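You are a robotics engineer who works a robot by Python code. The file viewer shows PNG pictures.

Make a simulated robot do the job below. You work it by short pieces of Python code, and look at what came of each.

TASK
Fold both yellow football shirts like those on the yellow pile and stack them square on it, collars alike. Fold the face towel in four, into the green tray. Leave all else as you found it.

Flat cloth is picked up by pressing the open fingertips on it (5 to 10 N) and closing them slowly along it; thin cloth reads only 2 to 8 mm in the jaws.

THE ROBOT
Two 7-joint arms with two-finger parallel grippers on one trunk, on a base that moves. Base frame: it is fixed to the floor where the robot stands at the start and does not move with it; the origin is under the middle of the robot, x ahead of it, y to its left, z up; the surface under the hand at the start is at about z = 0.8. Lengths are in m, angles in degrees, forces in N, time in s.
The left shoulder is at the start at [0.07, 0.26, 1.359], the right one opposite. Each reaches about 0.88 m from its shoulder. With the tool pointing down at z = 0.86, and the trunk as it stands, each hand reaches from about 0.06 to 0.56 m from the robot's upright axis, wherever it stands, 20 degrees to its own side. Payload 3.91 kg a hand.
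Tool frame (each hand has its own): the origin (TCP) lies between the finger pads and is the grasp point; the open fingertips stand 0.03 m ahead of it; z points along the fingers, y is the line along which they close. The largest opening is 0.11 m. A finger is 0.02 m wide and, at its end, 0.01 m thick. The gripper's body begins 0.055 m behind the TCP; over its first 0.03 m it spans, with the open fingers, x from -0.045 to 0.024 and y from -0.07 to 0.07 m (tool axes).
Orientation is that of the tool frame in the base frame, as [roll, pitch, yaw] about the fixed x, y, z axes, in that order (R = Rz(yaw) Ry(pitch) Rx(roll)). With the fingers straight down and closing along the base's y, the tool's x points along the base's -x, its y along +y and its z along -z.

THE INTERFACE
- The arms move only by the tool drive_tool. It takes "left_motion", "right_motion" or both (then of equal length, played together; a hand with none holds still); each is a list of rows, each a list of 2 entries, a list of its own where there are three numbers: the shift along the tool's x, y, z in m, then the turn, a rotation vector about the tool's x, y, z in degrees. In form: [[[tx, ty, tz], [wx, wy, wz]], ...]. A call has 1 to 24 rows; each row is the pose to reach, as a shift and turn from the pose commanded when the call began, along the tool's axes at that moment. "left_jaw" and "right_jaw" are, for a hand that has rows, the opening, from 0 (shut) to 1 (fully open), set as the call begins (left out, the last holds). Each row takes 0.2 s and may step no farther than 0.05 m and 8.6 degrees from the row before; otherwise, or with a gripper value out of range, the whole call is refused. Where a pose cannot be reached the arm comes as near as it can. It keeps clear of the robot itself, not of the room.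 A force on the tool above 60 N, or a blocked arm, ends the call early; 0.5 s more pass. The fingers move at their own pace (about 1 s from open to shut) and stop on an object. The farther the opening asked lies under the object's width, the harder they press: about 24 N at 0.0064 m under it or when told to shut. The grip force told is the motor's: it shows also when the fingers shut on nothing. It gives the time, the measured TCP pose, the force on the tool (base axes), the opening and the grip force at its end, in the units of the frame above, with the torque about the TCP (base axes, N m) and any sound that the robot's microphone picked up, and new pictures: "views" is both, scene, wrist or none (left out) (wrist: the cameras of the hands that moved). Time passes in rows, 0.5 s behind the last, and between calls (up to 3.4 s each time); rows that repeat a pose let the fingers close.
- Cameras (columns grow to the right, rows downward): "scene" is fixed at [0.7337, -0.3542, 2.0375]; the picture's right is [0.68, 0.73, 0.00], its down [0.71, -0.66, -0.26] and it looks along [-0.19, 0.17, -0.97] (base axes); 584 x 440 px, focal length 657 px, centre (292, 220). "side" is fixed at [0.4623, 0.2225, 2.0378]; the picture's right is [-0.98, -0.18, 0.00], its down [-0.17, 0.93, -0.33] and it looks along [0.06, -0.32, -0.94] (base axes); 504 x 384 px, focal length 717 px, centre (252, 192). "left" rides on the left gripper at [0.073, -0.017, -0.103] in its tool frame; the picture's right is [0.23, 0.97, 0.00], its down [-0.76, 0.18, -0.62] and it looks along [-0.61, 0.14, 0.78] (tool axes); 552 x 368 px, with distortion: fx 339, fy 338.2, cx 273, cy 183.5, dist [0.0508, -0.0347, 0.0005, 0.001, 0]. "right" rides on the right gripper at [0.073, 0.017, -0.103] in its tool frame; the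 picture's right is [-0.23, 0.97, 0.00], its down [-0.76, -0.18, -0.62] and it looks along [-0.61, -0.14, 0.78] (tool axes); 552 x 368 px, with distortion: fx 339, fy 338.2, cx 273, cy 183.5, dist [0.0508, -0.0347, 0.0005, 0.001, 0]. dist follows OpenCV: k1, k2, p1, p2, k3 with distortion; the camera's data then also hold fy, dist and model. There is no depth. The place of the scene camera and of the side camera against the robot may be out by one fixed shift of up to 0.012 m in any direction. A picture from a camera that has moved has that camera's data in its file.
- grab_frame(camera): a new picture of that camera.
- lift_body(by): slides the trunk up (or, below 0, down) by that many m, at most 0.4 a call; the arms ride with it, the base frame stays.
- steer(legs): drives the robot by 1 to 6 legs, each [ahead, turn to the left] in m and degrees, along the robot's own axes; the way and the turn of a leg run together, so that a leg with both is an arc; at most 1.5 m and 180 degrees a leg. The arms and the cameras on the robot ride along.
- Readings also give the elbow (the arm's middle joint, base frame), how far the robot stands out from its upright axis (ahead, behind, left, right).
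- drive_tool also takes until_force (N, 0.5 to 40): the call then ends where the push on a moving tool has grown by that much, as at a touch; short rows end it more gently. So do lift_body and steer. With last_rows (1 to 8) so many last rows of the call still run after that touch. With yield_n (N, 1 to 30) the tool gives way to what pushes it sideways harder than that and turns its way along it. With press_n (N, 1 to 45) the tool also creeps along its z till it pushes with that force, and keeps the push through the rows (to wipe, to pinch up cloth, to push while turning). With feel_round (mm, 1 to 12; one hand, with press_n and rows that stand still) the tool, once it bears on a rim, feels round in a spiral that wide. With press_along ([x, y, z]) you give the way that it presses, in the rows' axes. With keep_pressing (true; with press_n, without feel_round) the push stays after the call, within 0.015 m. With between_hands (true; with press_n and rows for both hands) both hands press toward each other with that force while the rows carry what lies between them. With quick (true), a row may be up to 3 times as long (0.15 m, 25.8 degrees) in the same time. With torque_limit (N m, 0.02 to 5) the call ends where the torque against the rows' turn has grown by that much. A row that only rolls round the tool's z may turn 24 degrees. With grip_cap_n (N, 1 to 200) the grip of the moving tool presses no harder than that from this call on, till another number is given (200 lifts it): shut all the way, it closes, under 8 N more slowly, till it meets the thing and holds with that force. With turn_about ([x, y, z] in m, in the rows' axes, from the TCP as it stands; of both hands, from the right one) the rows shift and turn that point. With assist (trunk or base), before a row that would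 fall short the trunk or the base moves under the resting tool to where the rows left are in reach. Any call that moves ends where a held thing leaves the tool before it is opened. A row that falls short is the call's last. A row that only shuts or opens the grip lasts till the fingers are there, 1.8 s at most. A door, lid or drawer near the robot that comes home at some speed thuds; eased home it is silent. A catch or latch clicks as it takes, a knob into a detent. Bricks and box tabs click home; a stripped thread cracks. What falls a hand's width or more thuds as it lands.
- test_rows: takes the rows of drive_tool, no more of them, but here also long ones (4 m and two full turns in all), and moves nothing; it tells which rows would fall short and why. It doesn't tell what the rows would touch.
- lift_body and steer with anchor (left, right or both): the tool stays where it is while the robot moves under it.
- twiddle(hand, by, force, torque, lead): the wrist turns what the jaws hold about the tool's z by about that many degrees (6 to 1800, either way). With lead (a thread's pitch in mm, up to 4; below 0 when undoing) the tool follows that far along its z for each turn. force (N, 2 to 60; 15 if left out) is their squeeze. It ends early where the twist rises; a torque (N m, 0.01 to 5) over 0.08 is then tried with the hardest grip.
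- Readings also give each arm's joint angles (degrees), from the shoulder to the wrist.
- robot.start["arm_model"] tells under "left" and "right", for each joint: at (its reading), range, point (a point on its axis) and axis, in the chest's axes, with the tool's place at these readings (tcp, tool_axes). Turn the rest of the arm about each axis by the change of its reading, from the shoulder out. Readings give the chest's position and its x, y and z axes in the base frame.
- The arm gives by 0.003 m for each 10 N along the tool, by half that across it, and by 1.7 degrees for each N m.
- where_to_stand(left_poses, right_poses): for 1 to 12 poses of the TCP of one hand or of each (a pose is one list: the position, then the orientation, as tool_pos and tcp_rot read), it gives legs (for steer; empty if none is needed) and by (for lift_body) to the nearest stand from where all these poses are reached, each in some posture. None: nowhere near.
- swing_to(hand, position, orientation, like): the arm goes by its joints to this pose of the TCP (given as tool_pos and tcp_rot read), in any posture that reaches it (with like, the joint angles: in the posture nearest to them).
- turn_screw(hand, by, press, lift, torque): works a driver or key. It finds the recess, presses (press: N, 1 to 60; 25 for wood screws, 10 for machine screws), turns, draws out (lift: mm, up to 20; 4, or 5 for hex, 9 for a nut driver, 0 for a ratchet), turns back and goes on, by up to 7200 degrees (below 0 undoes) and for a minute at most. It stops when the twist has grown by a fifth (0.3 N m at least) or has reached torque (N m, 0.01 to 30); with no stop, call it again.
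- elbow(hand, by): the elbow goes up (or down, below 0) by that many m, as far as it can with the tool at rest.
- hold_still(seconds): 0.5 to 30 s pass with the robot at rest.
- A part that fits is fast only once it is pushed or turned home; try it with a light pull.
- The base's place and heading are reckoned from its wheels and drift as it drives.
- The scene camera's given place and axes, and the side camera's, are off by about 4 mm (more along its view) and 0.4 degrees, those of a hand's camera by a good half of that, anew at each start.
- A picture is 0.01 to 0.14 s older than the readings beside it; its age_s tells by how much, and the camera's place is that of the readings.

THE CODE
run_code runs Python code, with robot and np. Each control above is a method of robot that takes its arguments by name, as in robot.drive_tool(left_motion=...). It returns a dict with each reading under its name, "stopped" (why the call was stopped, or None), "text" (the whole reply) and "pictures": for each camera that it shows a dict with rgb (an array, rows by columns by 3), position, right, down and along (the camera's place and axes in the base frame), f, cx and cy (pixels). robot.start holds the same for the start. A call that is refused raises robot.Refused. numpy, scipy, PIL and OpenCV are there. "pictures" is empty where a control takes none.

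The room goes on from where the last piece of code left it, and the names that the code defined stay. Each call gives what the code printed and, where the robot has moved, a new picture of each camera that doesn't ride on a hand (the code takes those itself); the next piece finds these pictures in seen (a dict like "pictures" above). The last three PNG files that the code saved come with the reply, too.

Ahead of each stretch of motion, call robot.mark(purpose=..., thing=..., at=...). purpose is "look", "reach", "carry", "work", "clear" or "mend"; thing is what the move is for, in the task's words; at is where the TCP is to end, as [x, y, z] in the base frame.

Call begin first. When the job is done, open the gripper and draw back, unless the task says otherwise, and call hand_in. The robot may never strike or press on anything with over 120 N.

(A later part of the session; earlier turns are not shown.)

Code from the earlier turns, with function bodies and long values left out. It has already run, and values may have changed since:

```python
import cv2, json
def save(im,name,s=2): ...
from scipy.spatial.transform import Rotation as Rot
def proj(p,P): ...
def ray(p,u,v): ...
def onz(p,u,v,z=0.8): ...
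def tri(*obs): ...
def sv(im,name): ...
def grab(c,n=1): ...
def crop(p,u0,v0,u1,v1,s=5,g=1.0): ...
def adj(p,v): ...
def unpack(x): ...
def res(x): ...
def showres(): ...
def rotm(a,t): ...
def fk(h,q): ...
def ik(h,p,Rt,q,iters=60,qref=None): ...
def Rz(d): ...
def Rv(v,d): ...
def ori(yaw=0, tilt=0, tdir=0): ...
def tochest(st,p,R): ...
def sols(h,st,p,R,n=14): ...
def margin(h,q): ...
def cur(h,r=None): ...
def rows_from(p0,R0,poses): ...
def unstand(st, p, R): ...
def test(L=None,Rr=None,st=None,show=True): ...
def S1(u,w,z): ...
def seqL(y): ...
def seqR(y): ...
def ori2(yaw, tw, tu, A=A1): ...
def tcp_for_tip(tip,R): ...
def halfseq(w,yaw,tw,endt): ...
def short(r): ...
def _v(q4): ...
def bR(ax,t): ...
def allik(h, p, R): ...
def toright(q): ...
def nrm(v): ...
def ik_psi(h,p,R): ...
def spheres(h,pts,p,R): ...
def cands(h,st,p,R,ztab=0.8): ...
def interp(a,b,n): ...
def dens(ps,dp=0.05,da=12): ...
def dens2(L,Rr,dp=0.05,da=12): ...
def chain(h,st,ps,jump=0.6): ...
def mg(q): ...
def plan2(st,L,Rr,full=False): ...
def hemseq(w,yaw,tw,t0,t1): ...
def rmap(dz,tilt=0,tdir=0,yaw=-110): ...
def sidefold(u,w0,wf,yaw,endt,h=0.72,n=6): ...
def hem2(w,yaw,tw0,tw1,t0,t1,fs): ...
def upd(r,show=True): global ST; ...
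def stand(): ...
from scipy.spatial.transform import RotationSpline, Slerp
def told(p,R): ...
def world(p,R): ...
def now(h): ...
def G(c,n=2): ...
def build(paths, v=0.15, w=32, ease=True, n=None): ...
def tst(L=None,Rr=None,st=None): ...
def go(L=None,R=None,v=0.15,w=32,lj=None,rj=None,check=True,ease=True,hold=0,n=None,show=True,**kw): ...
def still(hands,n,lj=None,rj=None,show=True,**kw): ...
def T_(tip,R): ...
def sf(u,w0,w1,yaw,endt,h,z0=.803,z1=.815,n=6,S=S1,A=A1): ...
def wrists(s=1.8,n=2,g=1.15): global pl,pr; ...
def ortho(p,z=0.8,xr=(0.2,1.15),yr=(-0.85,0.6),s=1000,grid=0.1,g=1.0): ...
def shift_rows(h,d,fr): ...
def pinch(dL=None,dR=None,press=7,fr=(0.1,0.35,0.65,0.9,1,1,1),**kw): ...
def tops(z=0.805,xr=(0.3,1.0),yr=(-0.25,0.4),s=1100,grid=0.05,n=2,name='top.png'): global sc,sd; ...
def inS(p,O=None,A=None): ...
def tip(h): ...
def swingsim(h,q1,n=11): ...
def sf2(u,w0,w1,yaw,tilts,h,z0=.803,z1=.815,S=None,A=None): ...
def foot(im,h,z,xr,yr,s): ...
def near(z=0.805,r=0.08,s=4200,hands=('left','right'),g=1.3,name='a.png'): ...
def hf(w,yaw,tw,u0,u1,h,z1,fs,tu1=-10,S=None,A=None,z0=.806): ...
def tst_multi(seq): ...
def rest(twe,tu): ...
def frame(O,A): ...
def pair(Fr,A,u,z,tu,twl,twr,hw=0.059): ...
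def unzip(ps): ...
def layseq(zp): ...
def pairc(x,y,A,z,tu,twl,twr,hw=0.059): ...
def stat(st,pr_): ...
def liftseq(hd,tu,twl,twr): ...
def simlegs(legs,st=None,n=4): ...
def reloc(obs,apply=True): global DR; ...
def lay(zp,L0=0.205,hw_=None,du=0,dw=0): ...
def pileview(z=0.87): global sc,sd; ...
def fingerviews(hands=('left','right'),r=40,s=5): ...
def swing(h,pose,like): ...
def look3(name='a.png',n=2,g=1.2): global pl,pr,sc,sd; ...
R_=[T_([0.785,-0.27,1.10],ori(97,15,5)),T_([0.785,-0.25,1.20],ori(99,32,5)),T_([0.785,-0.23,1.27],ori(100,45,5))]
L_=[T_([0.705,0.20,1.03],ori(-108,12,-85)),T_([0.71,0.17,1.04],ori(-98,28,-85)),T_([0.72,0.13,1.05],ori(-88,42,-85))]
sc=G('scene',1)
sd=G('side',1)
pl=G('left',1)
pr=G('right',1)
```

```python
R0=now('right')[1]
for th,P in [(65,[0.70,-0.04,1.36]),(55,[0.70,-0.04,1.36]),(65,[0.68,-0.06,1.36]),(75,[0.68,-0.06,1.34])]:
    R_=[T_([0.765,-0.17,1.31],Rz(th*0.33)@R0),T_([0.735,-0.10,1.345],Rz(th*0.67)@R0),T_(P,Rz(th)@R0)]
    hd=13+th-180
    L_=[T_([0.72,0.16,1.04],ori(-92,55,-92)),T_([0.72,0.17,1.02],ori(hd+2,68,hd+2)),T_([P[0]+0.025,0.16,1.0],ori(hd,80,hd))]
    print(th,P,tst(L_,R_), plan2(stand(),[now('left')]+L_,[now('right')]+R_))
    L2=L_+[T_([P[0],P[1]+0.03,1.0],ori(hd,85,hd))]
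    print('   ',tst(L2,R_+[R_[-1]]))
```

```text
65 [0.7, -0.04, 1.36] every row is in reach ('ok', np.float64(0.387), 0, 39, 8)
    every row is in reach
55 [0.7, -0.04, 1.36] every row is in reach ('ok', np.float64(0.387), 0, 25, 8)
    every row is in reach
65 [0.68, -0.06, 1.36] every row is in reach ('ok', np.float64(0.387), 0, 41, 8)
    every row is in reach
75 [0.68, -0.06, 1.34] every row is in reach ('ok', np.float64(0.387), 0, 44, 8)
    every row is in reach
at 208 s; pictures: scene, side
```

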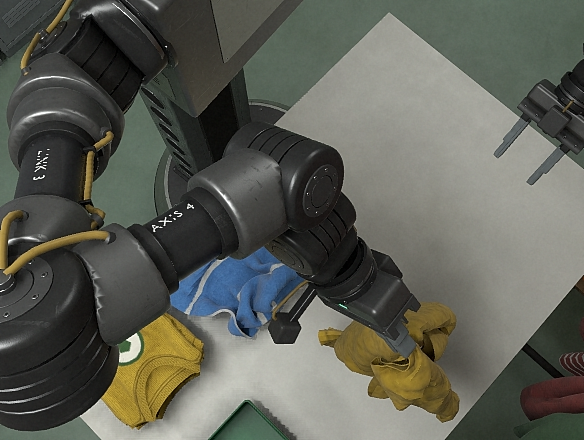

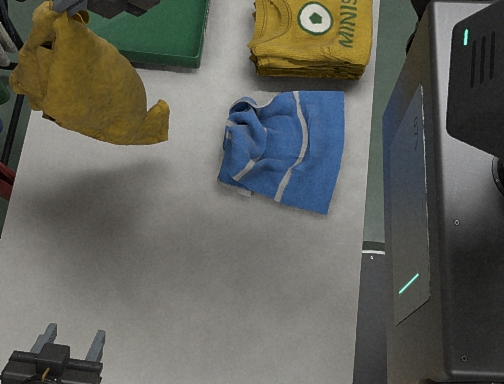

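```python
th=65; P=[0.69,-0.05,1.36]; hd=13+th-180
R_=[T_([0.765,-0.17,1.31],Rz(th*0.33)@R0),T_([0.73,-0.10,1.345],Rz(th*0.67)@R0),T_(P,Rz(th)@R0)]
L_=[T_([0.72,0.135,1.035],ori(-92,54,-92)),T_([0.718,0.135,1.02],ori(hd+3,66,hd+3)),T_([0.715,0.13,1.005],ori(hd,78,hd))]
robot.mark(purpose='reach',thing='second yellow football shirt (free shoulder, left hand)',at=[0.69,0.02,1.0])
go(L_,R_,v=0.12,w=25,lj=0.6)
def look4(g=1.25,flipL=True,flipR=False):
    global sc,sd,pl,pr
    sc=G('scene',1); sd=G('side',1); pl=G('left',1); pr=G('right',1)
    f=lambda p,w,h: np.clip(cv2.resize(p['rgb'],(w,h),interpolation=cv2.INTER_CUBIC).astype(float)*g,0,255).astype(np.uint8)
    sv(np.hstack([f(sc,1168,880)[:768],f(sd,1008,768)]),'a.png')
    sv(np.hstack([f(pl,1104,736),f(pr,1104,736)]),'wr.png')
```

```text
t 211.9 stopped: None ["left joints allow a turn about the tool's z of: [290.0, -180.0]", "right joints allow a turn about the tool's z of: [130.0, -210.0]"] base [0.2142, -0.0522, 7.9] zc 1.3543
   L [0.7197, 0.1578, 1.0113] [-179.2, 78.1, 78.6] F [0.3, 0.3, -0.3] op 0.0653 g 0.1 q [68, 32, -100, 64, -32, 67, 32]
   R [0.6823, -0.0716, 1.3814] [-135.2, -3.6, -16.4] F [-1.2, -1.2, -1.0] op 0.0033 g 24.3 q [131, 40, -98, 126, -46, 12, 36]
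at 212 s; pictures: scene, side
```

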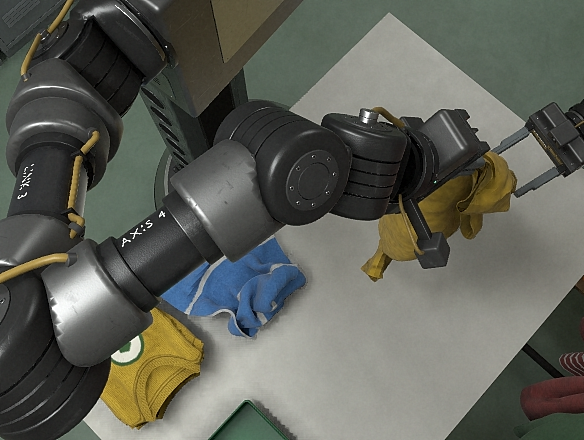

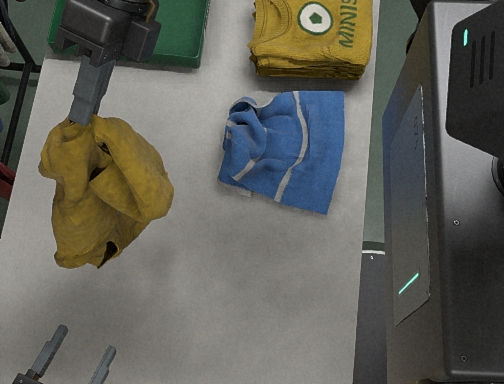

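```python
look4()
```

```text
at 214 s; pictures: none, as the robot has not moved
```

```python
look4()
import os; print(os.getcwd(), [(f,os.path.getmtime(f)) for f in os.listdir('.') if f.endswith('.png')])
```

```text
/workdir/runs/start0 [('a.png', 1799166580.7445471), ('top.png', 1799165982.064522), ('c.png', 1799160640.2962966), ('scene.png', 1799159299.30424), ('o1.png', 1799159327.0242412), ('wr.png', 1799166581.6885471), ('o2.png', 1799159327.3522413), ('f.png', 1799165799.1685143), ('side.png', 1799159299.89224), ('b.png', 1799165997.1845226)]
at 214 s; pictures: none, as the robot has not moved
```

```python
def look4(g=1.25,n=1):
    global sc,sd,pl,pr
    sc=G('scene',n); sd=G('side',n); pl=G('left',n); pr=G('right',n)
    f=lambda p,w,h: np.clip(cv2.resize(p['rgb'],(w,h),interpolation=cv2.INTER_CUBIC).astype(float)*g,0,255).astype(np.uint8)
    sv(np.vstack([f(pl,1104,736)[:560],f(pr,1104,736)[:560]]),'wr.png')
look4()
sv(np.hstack([crop(sc,350,100,550,300,5,1.3),crop(sd,0,100,200,300,5,1.4)]),'a.png')
```

```text
at 214 s; pictures: wr.png, a.png
```

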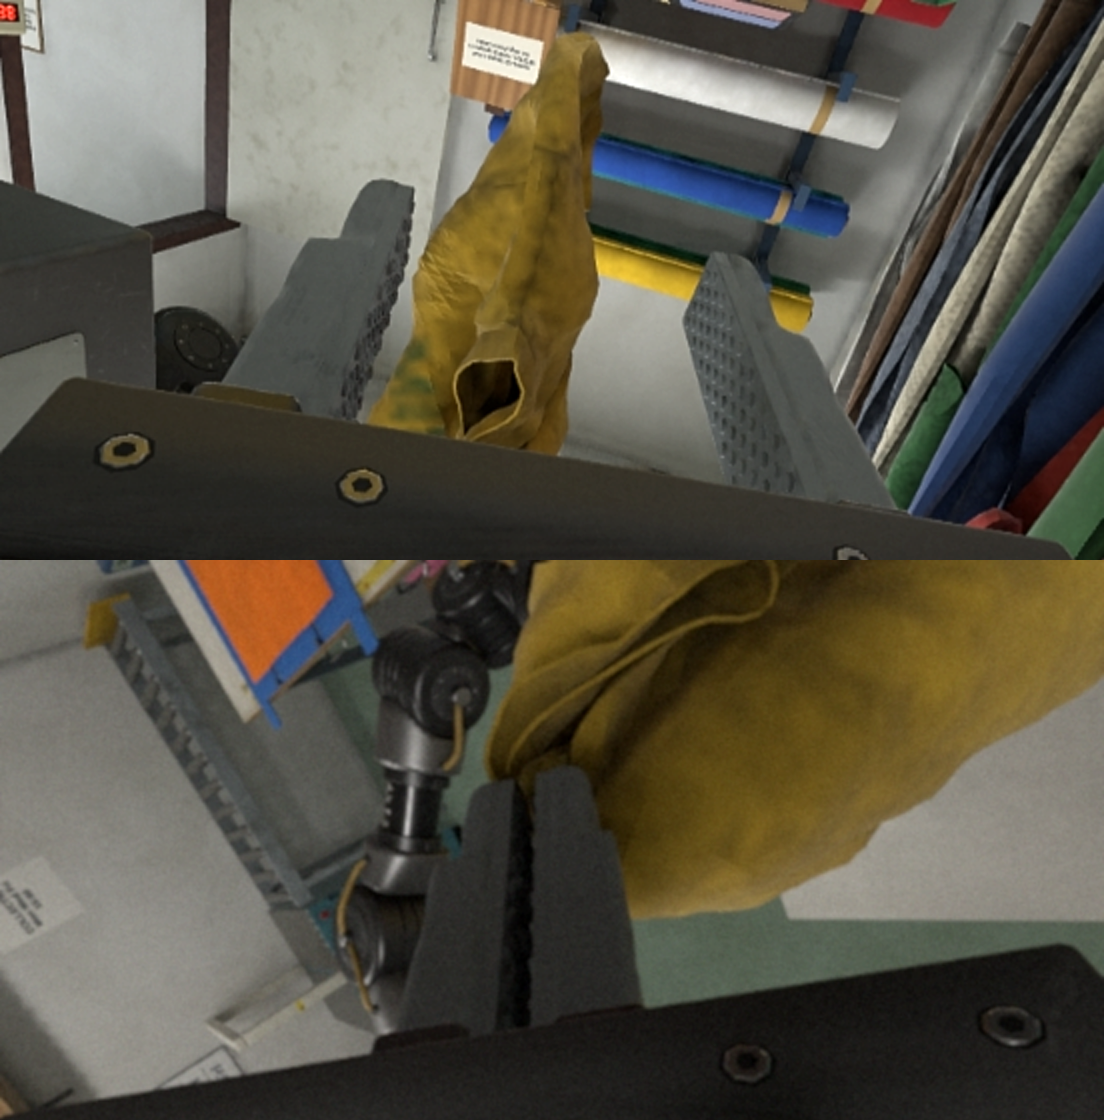

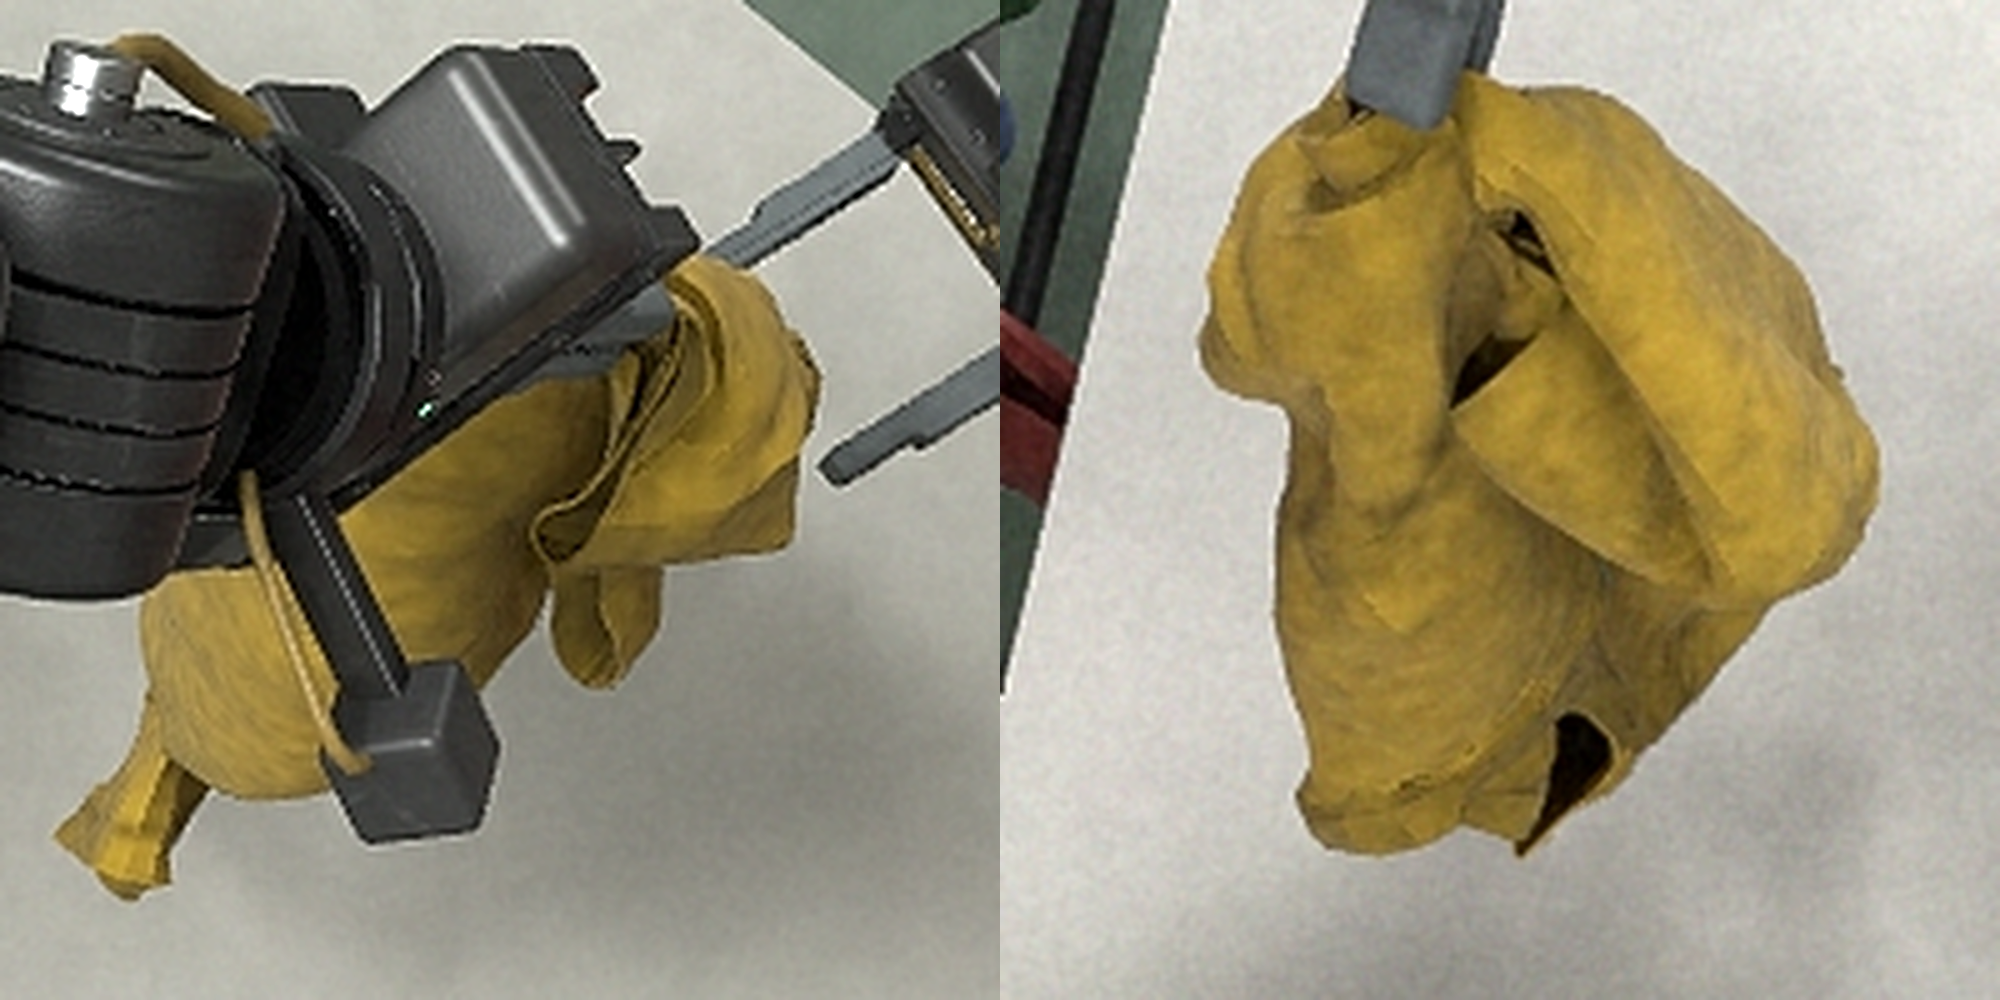

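```python
print('neck low',tri((pl,495/2,360/2),(sd,114,243)))
print('neck up',tri((pl,462/2,437/2),(sd,104,271)))
print('hi',tri((pl,575/2,40/2),(sc,350+120/5,100+895/5)))
def ray(p,u,v):
    a=onz(p,u,v,p['position'][2]-0.1); d=a-p['position']; 
    d=d/np.linalg.norm(d)
    return d if d@p['along']>0 else -d
```

```text
neck low (array([0.6918, 0.0093, 1.0925]), [0.0006, 0.0006])
neck up (array([0.6916, 0.0523, 1.1077]), [0.0005, 0.0005])
hi (array([ 0.6837, -0.1364,  0.9626]), [0.006, 0.006])
at 214 s; pictures: none, as the robot has not moved
```

```python
def ray(p,u,v):
    a=(u-p['cx'])/p['f']; b=(v-p['cy'])/p.get('fy',p['f'])
    if 'dist' in p:
        k1,k2,p1,p2,k3=p['dist']; a0,b0=a,b
        for _ in range(12):
            r2=a*a+b*b; f=1+k1*r2+k2*r2*r2+k3*r2**3
            a,b=(a0-2*p1*a*b-p2*(r2+2*a*a))/f,(b0-p1*(r2+2*b*b)-2*p2*a*b)/f
    d=a*np.array(p['right'])+b*np.array(p['down'])+np.array(p['along'])
    return np.array(p['position'],float),d/np.linalg.norm(d)
NL=tri((pl,495/2,360/2),(sd,114,243))[0]; print(NL)
def atdist(p,u,v,X,D):
    o,d=ray(p,u,v); b=d@(o-X); c=(o-X)@(o-X)-D*D; s=b*b-c
    return o+d*(-b+np.sqrt(max(s,0)))
for uv,D in [((495,325),0.018),((520,235),0.06),((545,148),0.105),((545,148),0.115),((560,70),0.16)]:
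    print(uv,D,atdist(pl,uv[0]/2,uv[1]/2,NL,D))
sv(crop(pl,190,0,340,230,6,1.3)[::-1,::-1].copy(),'wr.png')
```

```text
[0.6918 0.0093 1.0925]
(495, 325) 0.018 [ 0.687  -0.005   1.0827]
(520, 235) 0.06 [ 0.6861 -0.028   1.0459]
(545, 148) 0.105 [ 0.6851 -0.0552  1.0099]
(545, 148) 0.115 [ 0.6828 -0.0728  1.0125]
(560, 70) 0.16 [ 0.6778 -0.1014  0.9779]
at 214 s; pictures: wr.png
```

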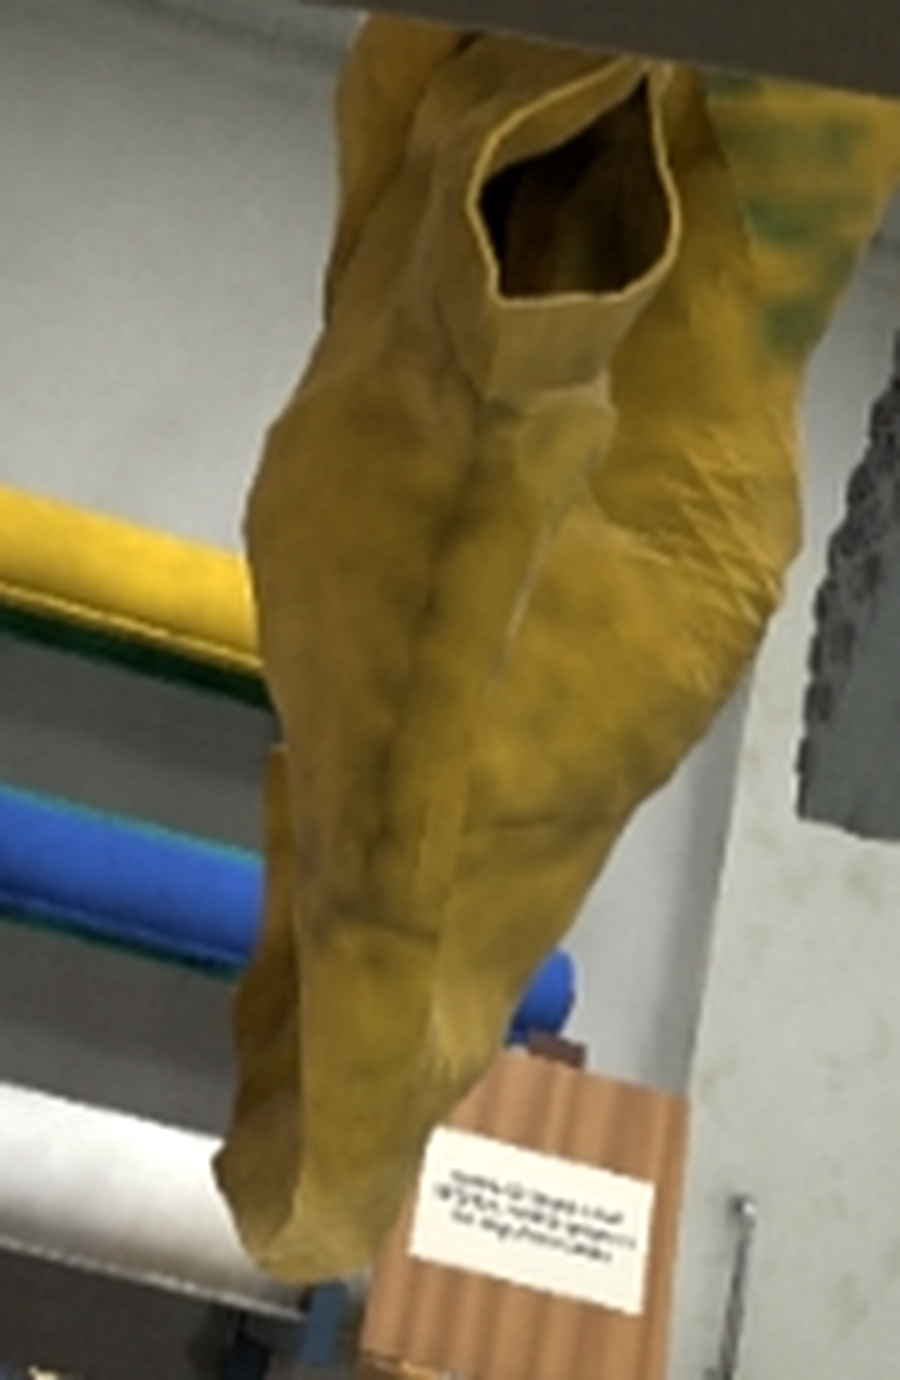

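```python
pl_old=pl
robot.mark(purpose='reach',thing='second yellow football shirt (free shoulder, left hand)',at=[0.686,-0.045,1.02])
go(L=[T_([0.699,0.04,1.003],ori(-97,92,-97)),T_([0.689,-0.025,1.013],ori(-95,101,-95)),T_([0.685,-0.066,1.023],ori(-95,102,-95))],v=0.12,w=28,lj=0.55)
look4()
sv(np.hstack([crop(sc,350,100,550,300,5,1.3),crop(sd,0,130,200,330,5,1.4)]),'a.png')
```

```text
t 216.8 stopped: None ["left joints allow a turn about the tool's z of: [280.0, -170.0]"] base [0.2142, -0.0522, 7.9] zc 1.3543
   L [0.687, -0.0378, 1.0171] [-0.6, 78.1, -95.5] F [0.2, 0.2, 0.3] op 0.0604 g 0.0 q [45, 18, -76, 70, -21, 54, 38]
   R [0.6817, -0.0719, 1.381] [-135.2, -3.6, -16.5] F [-0.8, -0.9, -1.1] op 0.0033 g 23.8 q [131, 41, -98, 126, -46, 11, 36]
at 217 s; pictures: scene, side, wr.png, a.png
```

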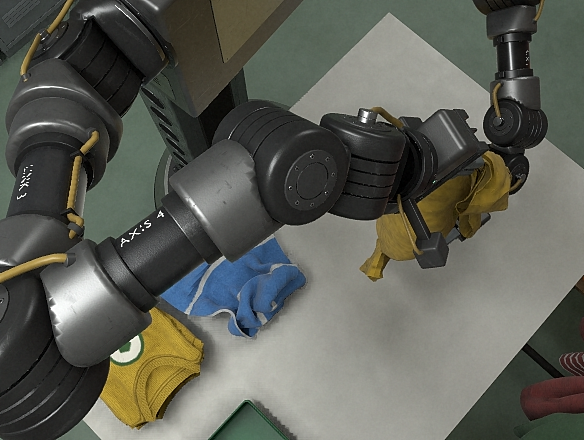

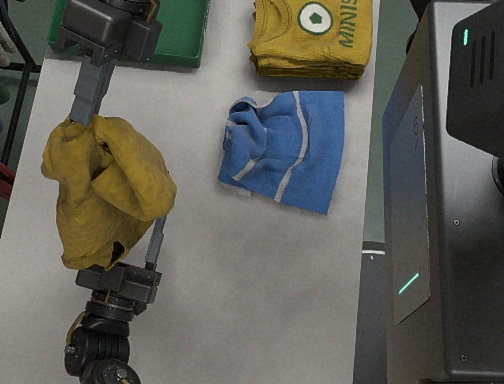

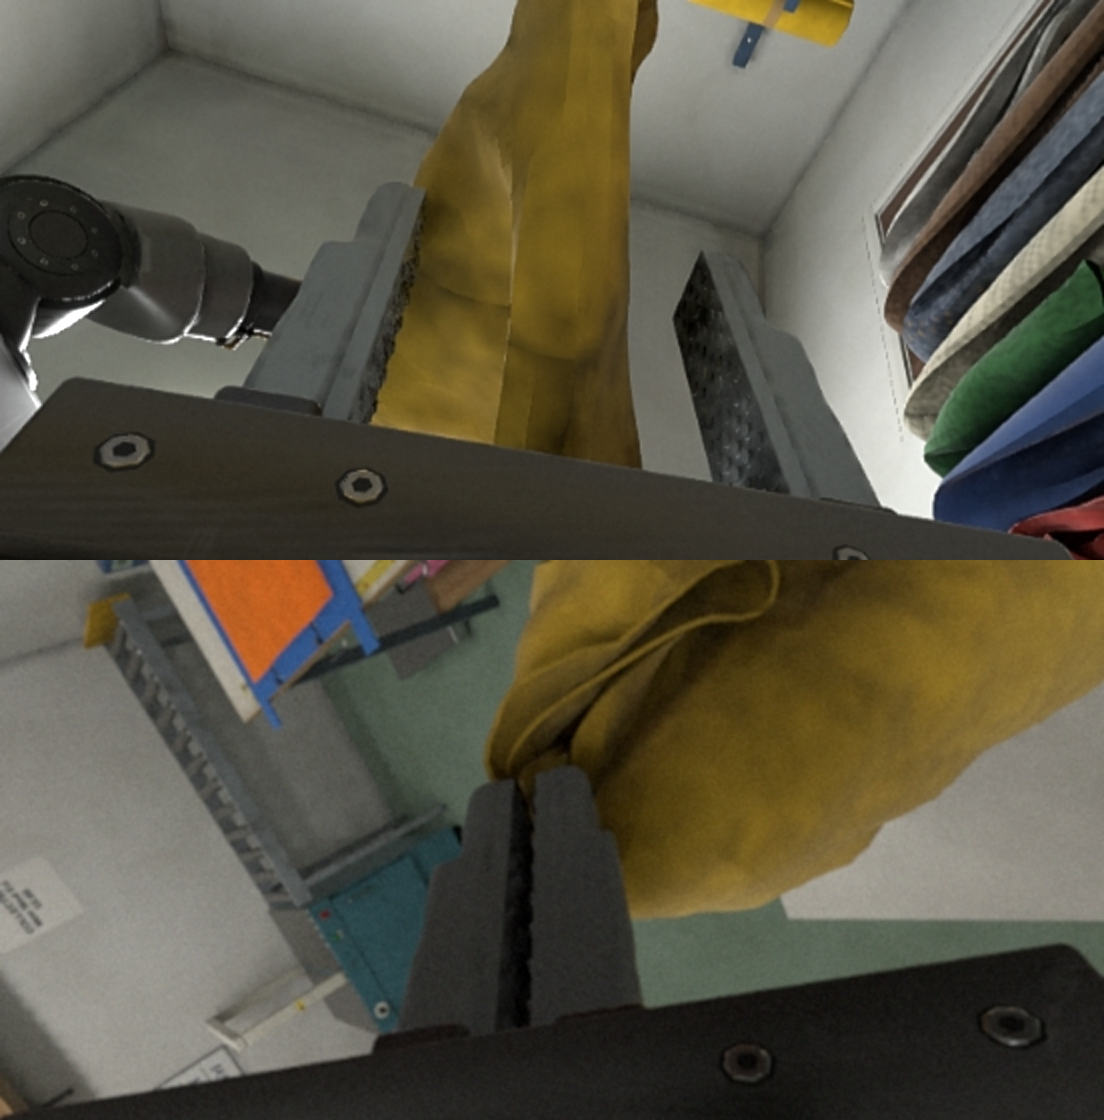

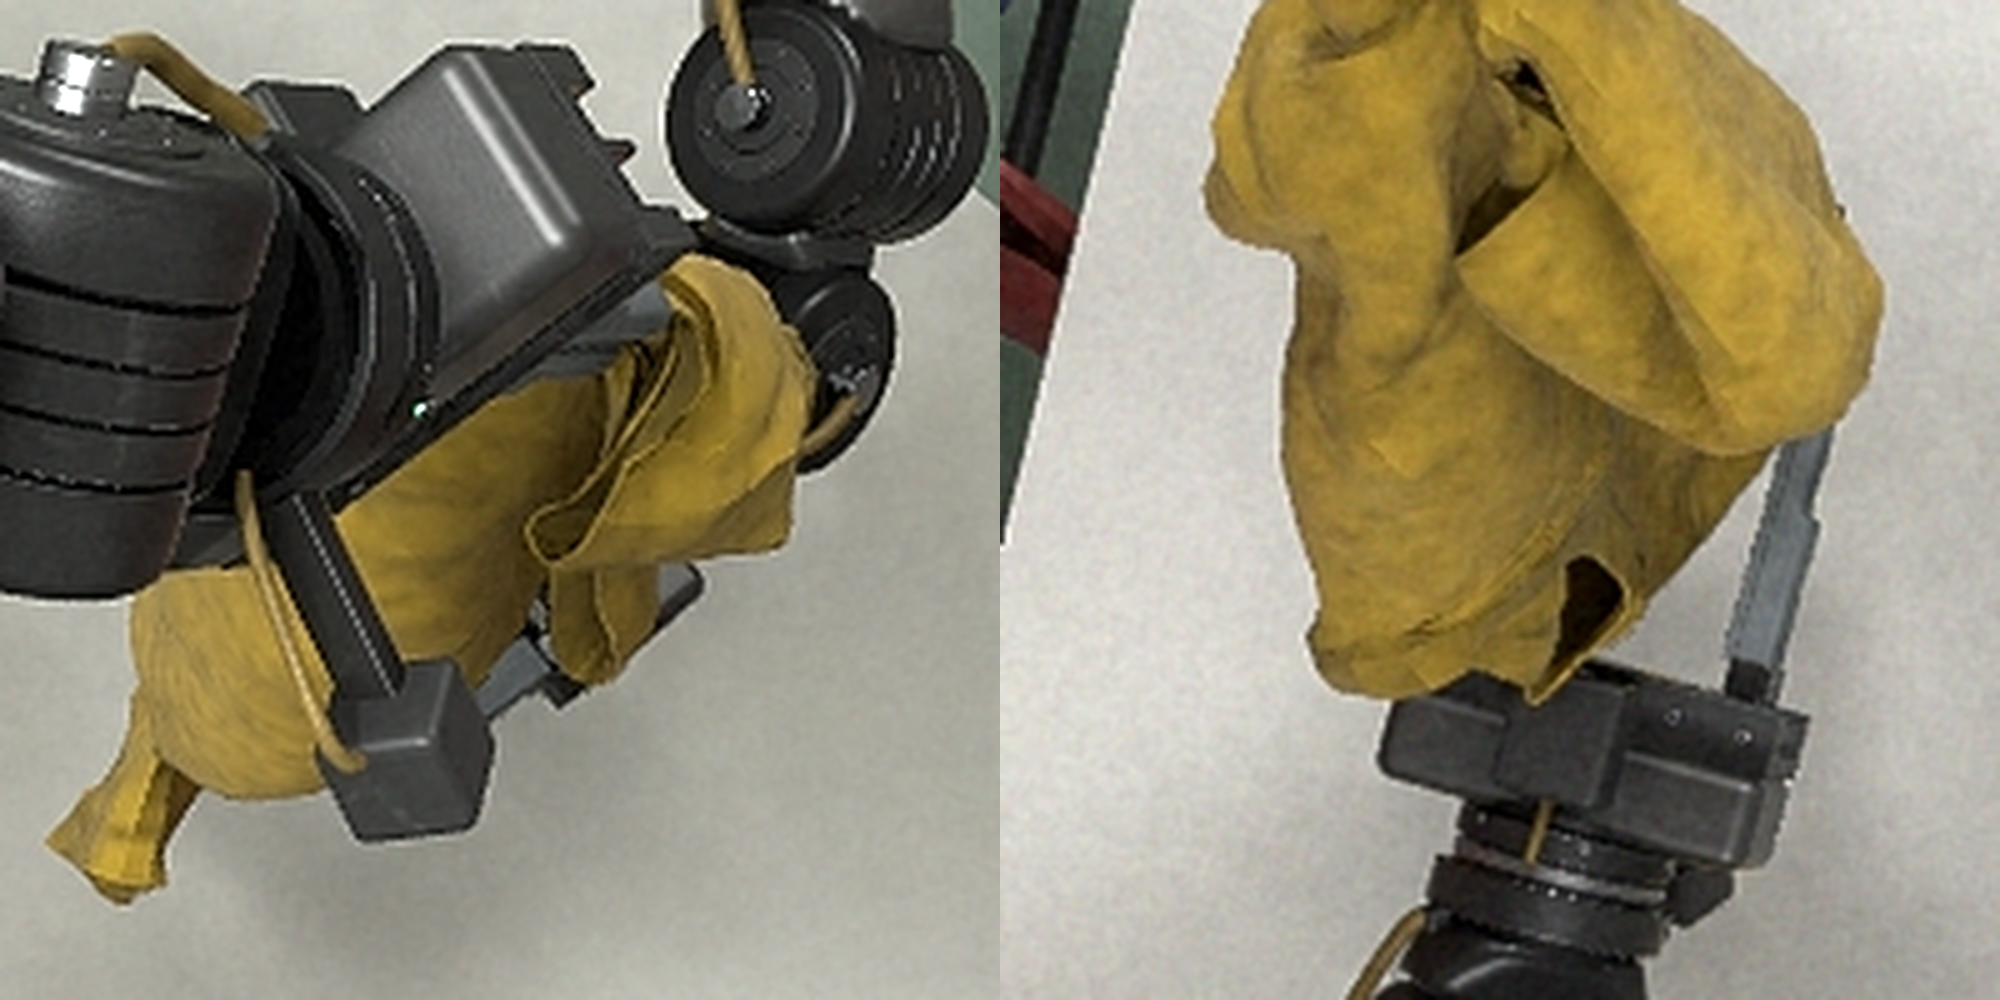

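```python
X=tri((pl_old,546/2,149/2),(pl,562/2,356/2)); print(X)
p,R=now('left'); print('in tool',R.T@(X[0]-p), tip('left'))
```

```text
(array([ 0.6899, -0.0234,  1.0055]), [0.0002, 0.0002])
in tool [ 0.0085  0.0008 -0.0156] [ 0.6855 -0.066   1.0233]
at 217 s; pictures: none, as the robot has not moved
```

```python
d=-0.012*now('left')[1][:,2]
r=upd(robot.drive_tool(left_motion=shift_rows('left',d,(0.5,1,1,1,1)),left_jaw=0))
look4()
```

```text
t 218.4 stopped: None ["left joints allow a turn about the tool's z of: [280.0, -170.0]"] base [0.2142, -0.0522, 7.9] zc 1.3543
   L [0.6881, -0.0263, 1.0145] [-0.7, 78.1, -95.6] F [0.3, -0.4, 0.3] op 0.0026 g 23.7 q [45, 19, -76, 70, -21, 56, 37]
   R [0.6817, -0.072, 1.3811] [-135.2, -3.6, -16.5] F [-0.8, -1.0, -1.0] op 0.0033 g 23.9 q [131, 41, -98, 126, -46, 11, 36]
at 220 s; pictures: scene, side, wr.png
```

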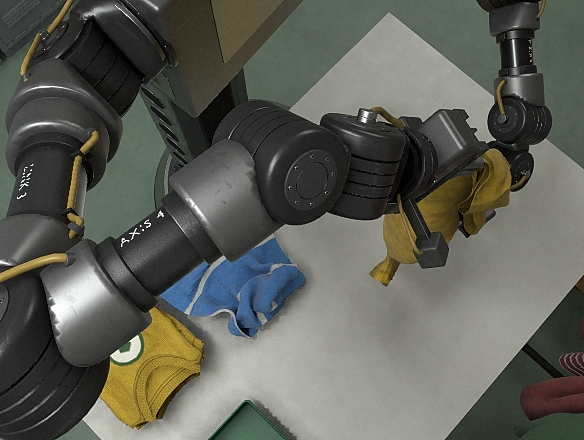

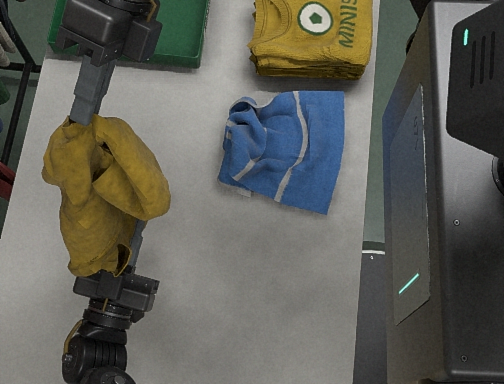

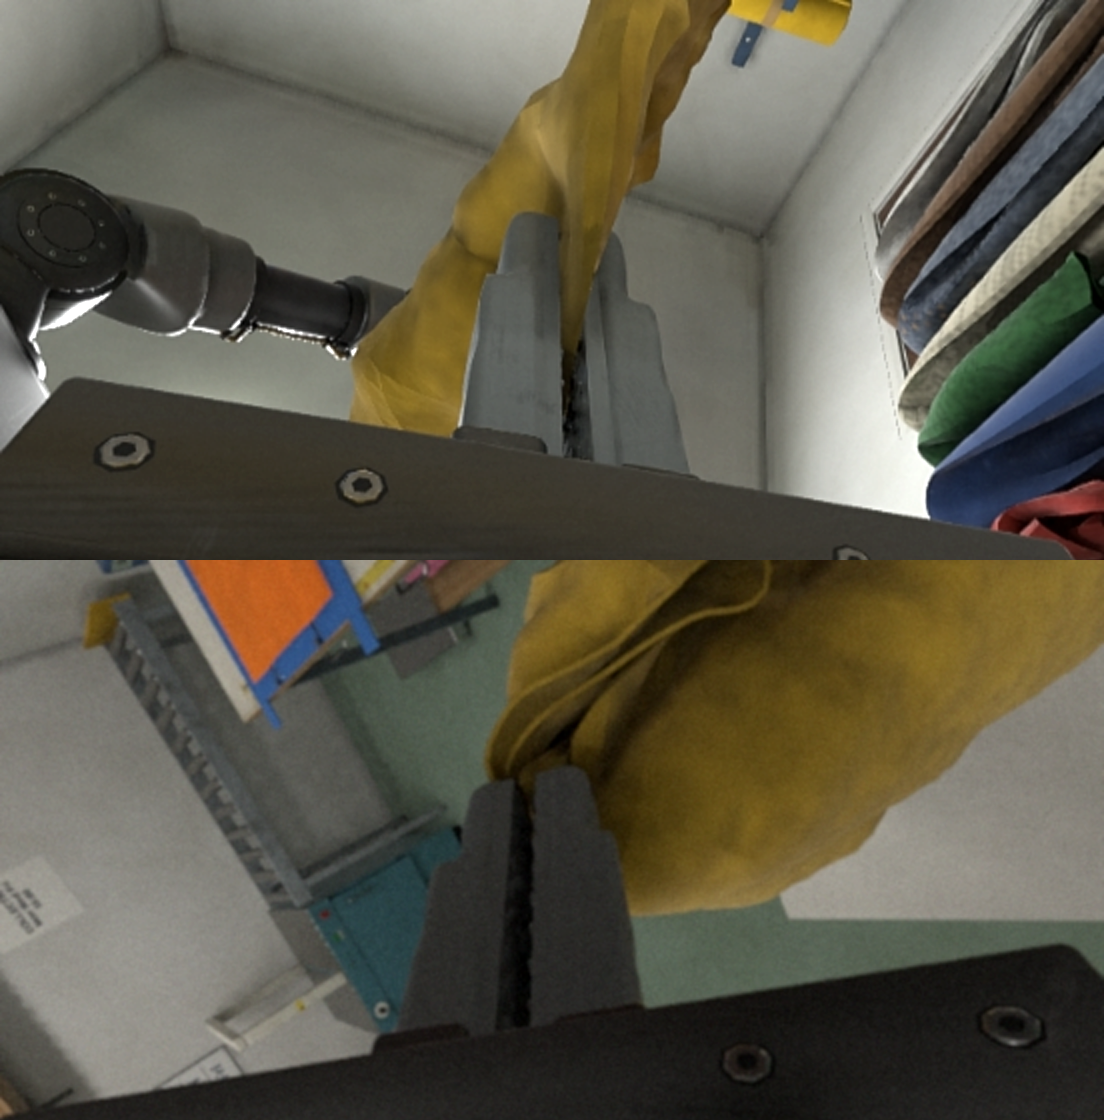

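```python
Rl0=now('left')[1]; Rr0=now('right')[1]; tl0=tip('left'); tr0=tip('right')
def sl(A,B,f): return Slerp([0,1],Rot.from_matrix([A,B]))(f).as_matrix()
def levelpath(PL,RL,PR,RR,D=0.335,n=5):
    L_=[];R_=[]
    m0=(tl0+tr0)/2; m1=(np.array(PL)+PR)/2; d0=(tl0-tr0); d1=np.array(PL)-PR
    for f in np.linspace(0,1,n+1)[1:]:
        m=m0+(m1-m0)*f; d=d0/np.linalg.norm(d0)*(1-f)+d1/np.linalg.norm(d1)*f; d=d/np.linalg.norm(d)*(np.linalg.norm(d0)*(1-f)+np.linalg.norm(d1)*f)
        L_.append(T_(m+d/2,sl(Rl0,RL,f))); R_.append(T_(m-d/2,sl(Rr0,RR,f)))
    return L_,R_
for PL,RL,PR,RR in [([0.68,0.10,1.30],ori(-88,30,-30),[0.69,-0.17,1.12],ori(175,70,85)),
                    ([0.68,0.10,1.30],ori(-88,40,-45),[0.69,-0.17,1.12],ori(175,70,85)),
                    ([0.68,0.12,1.30],ori(-88,20,0),[0.69,-0.17,1.14],ori(120,60,85)),
                    ([0.68,0.12,1.30],ori(-88,35,0),[0.69,-0.17,1.14],ori(95,60,88)),
                    ([0.68,0.12,1.28],ori(-88,10,-30),[0.69,-0.17,1.14],ori(95,60,88))]:
    L_,R_=levelpath(PL,RL,PR,RR); print(tst(L_,R_),plan2(stand(),[now('left')]+L_,[now('right')]+R_))
```

```text
every row is in reach ('ok', np.float64(0.307), 5, 17, 13)
every row is in reach ('ok', np.float64(0.308), 5, 14, 13)
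every row is in reach ('ok', np.float64(0.311), 5, 22, 15)
every row is in reach ('ok', np.float64(0.311), 5, 11, 17)
every row is in reach ('ok', np.float64(0.309), 6, 27, 17)
at 220 s; pictures: scene, side
```

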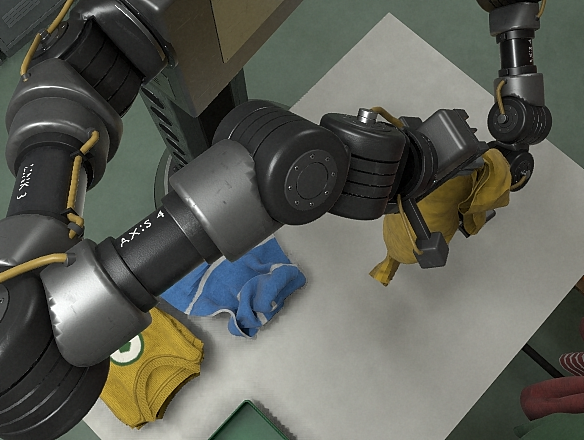

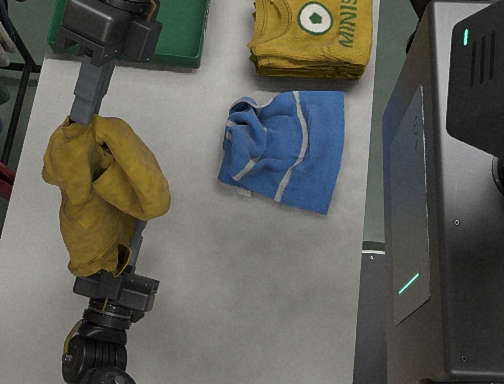

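```python
L_,R_=levelpath([0.68,0.13,1.30],ori(-88,12,-20),[0.69,-0.18,1.17],ori(100,52,88))
robot.mark(purpose='work',thing='second yellow football shirt: bring it upright by the shoulder',at=[0.68,0.13,1.33])
go(L_,R_,v=0.16,w=34)
def look5(g=1.25,n=1):
    global sc,sd,pl,pr
    sc=G('scene',n); sd=G('side',n); pl=G('left',n); pr=G('right',n)
    f=lambda p,w,h: np.clip(cv2.resize(p['rgb'],(w,h),interpolation=cv2.INTER_CUBIC).astype(float)*g,0,255).astype(np.uint8)
    sv(np.hstack([f(sc,1022,770),f(sd,958,730)[np.minimum(np.arange(770),729)]]),'a.png')
    sv(np.vstack([f(pl,1104,736)[:560],f(pr,1104,736)[:560]]),'wr.png')
look5()
```

```text
t 224.1 stopped: None ["left joints allow a turn about the tool's z of: [260.0, -80.0]", "right joints allow a turn about the tool's z of: [100.0, -230.0]"] base [0.2141, -0.0522, 7.9] zc 1.3541
   L [0.6728, 0.1321, 1.329] [168.8, 4.4, 91.7] F [0.0, -1.2, -0.8] op 0.0026 g 24.5 q [132, 21, -102, 111, -73, 27, 87]
   R [0.6881, -0.2039, 1.1892] [-164.9, 50.2, -72.7] F [-2.0, -1.3, -0.6] op 0.0033 g 23.9 q [105, 67, -110, 126, -32, 17, 65]
at 226 s; pictures: scene, side, a.png, wr.png
```

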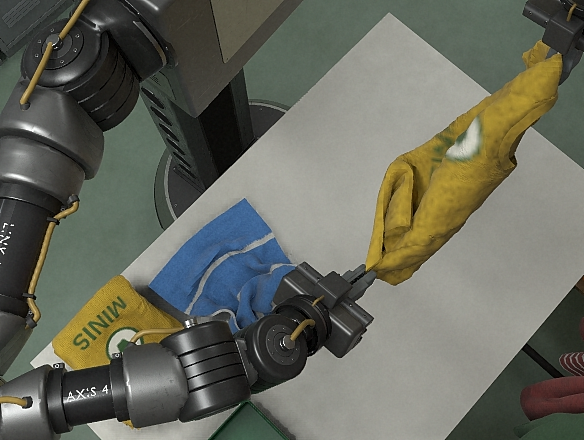

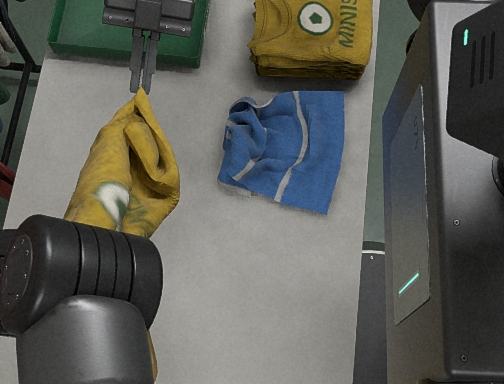

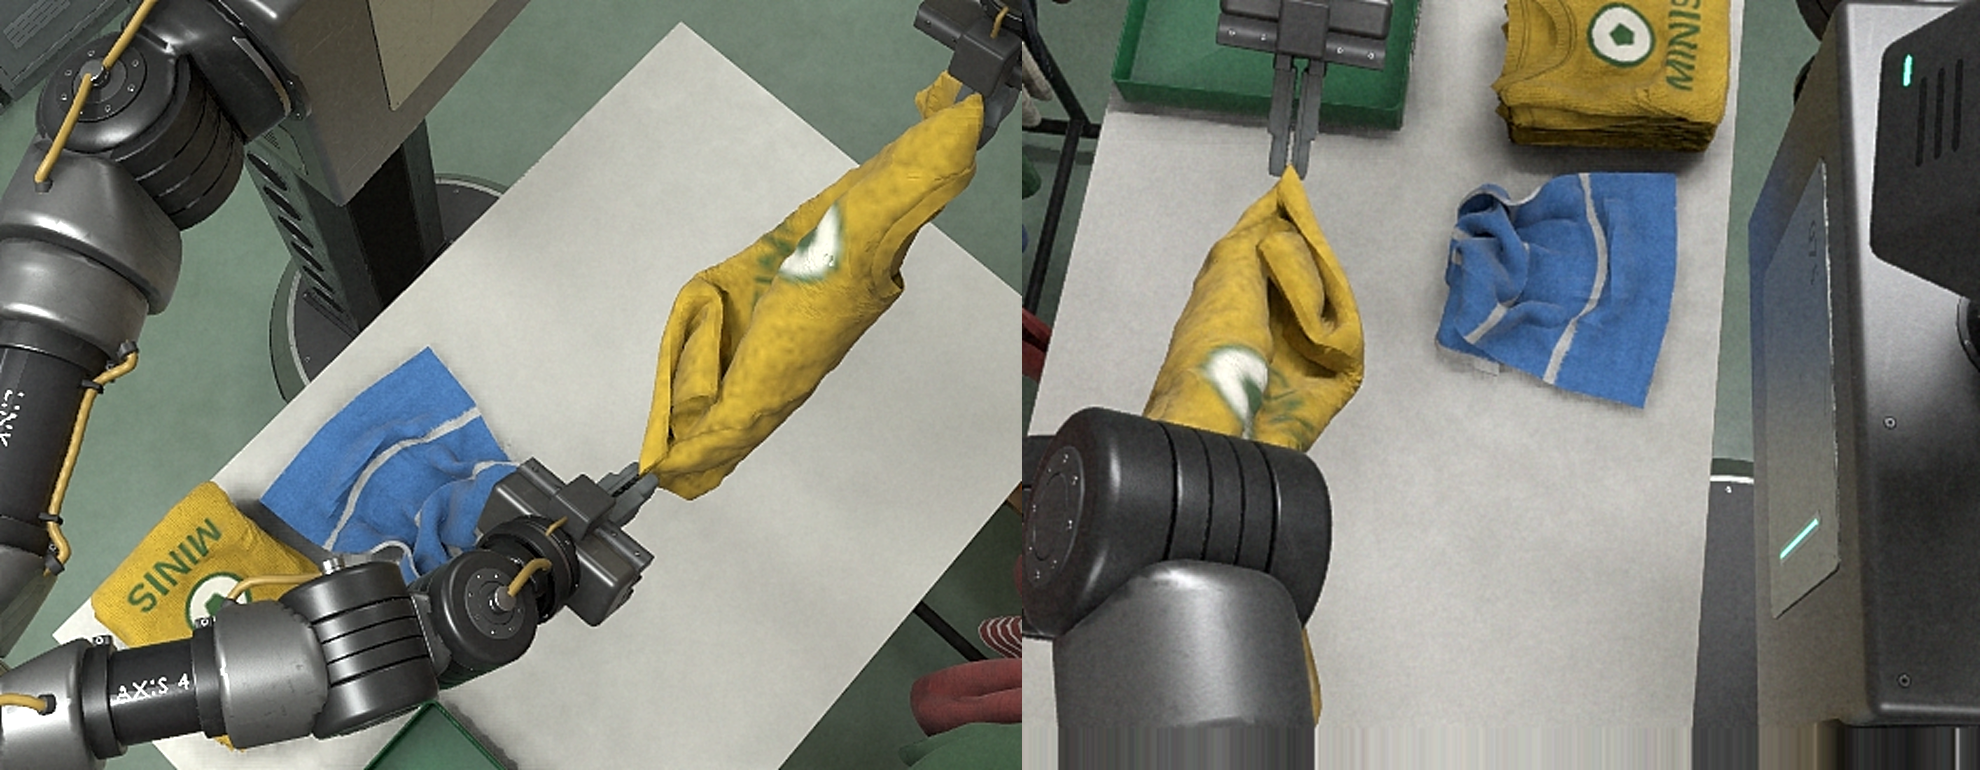

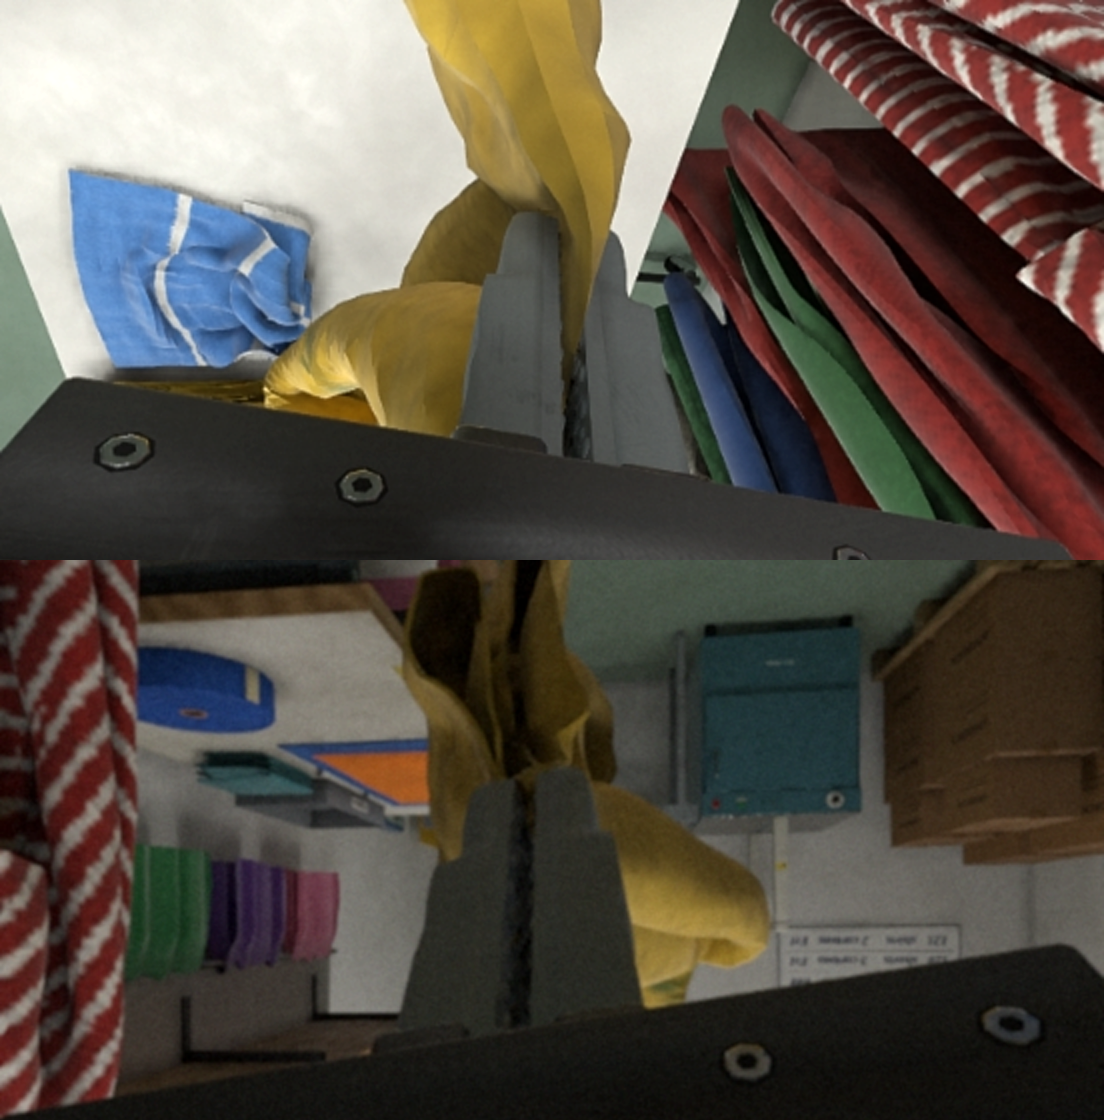

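```python
robot.mark(purpose='work',thing='second yellow football shirt: let the hem drop free',at=[0.69,-0.21,1.13])
go(R=[T_([0.69,-0.175,1.16],ori(99,53,88)),T_([0.69,-0.18,1.10],ori(95,58,88))],rj=0.7,v=0.06,n=7)
```

```text
t 227.6 stopped: None ["right joints allow a turn about the tool's z of: [110.0, -230.0]"] base [0.2142, -0.0522, 7.9] zc 1.3555
   L [0.6724, 0.1319, 1.3289] [168.8, 4.5, 91.6] F [-0.2, -0.4, -0.7] op 0.0026 g 24.5 q [132, 21, -102, 111, -73, 26, 87]
   R [0.6879, -0.2073, 1.1151] [-168.8, 57.5, -79.0] F [-2.0, -1.4, -0.6] op 0.0766 g 0.1 q [91, 67, -114, 121, -18, 16, 58]
at 228 s; pictures: scene, side
```

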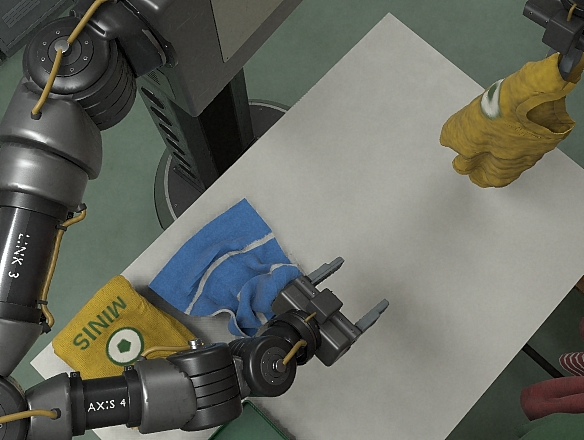

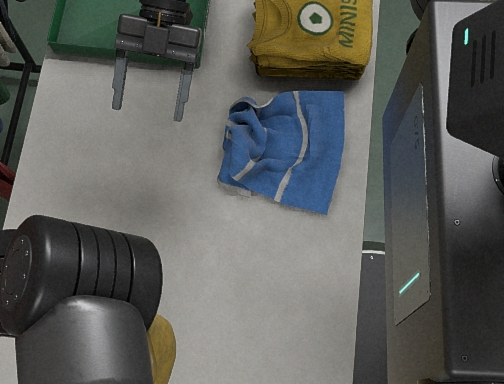

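```python
look5()
```

```text
at 232 s; pictures: a.png, wr.png
```

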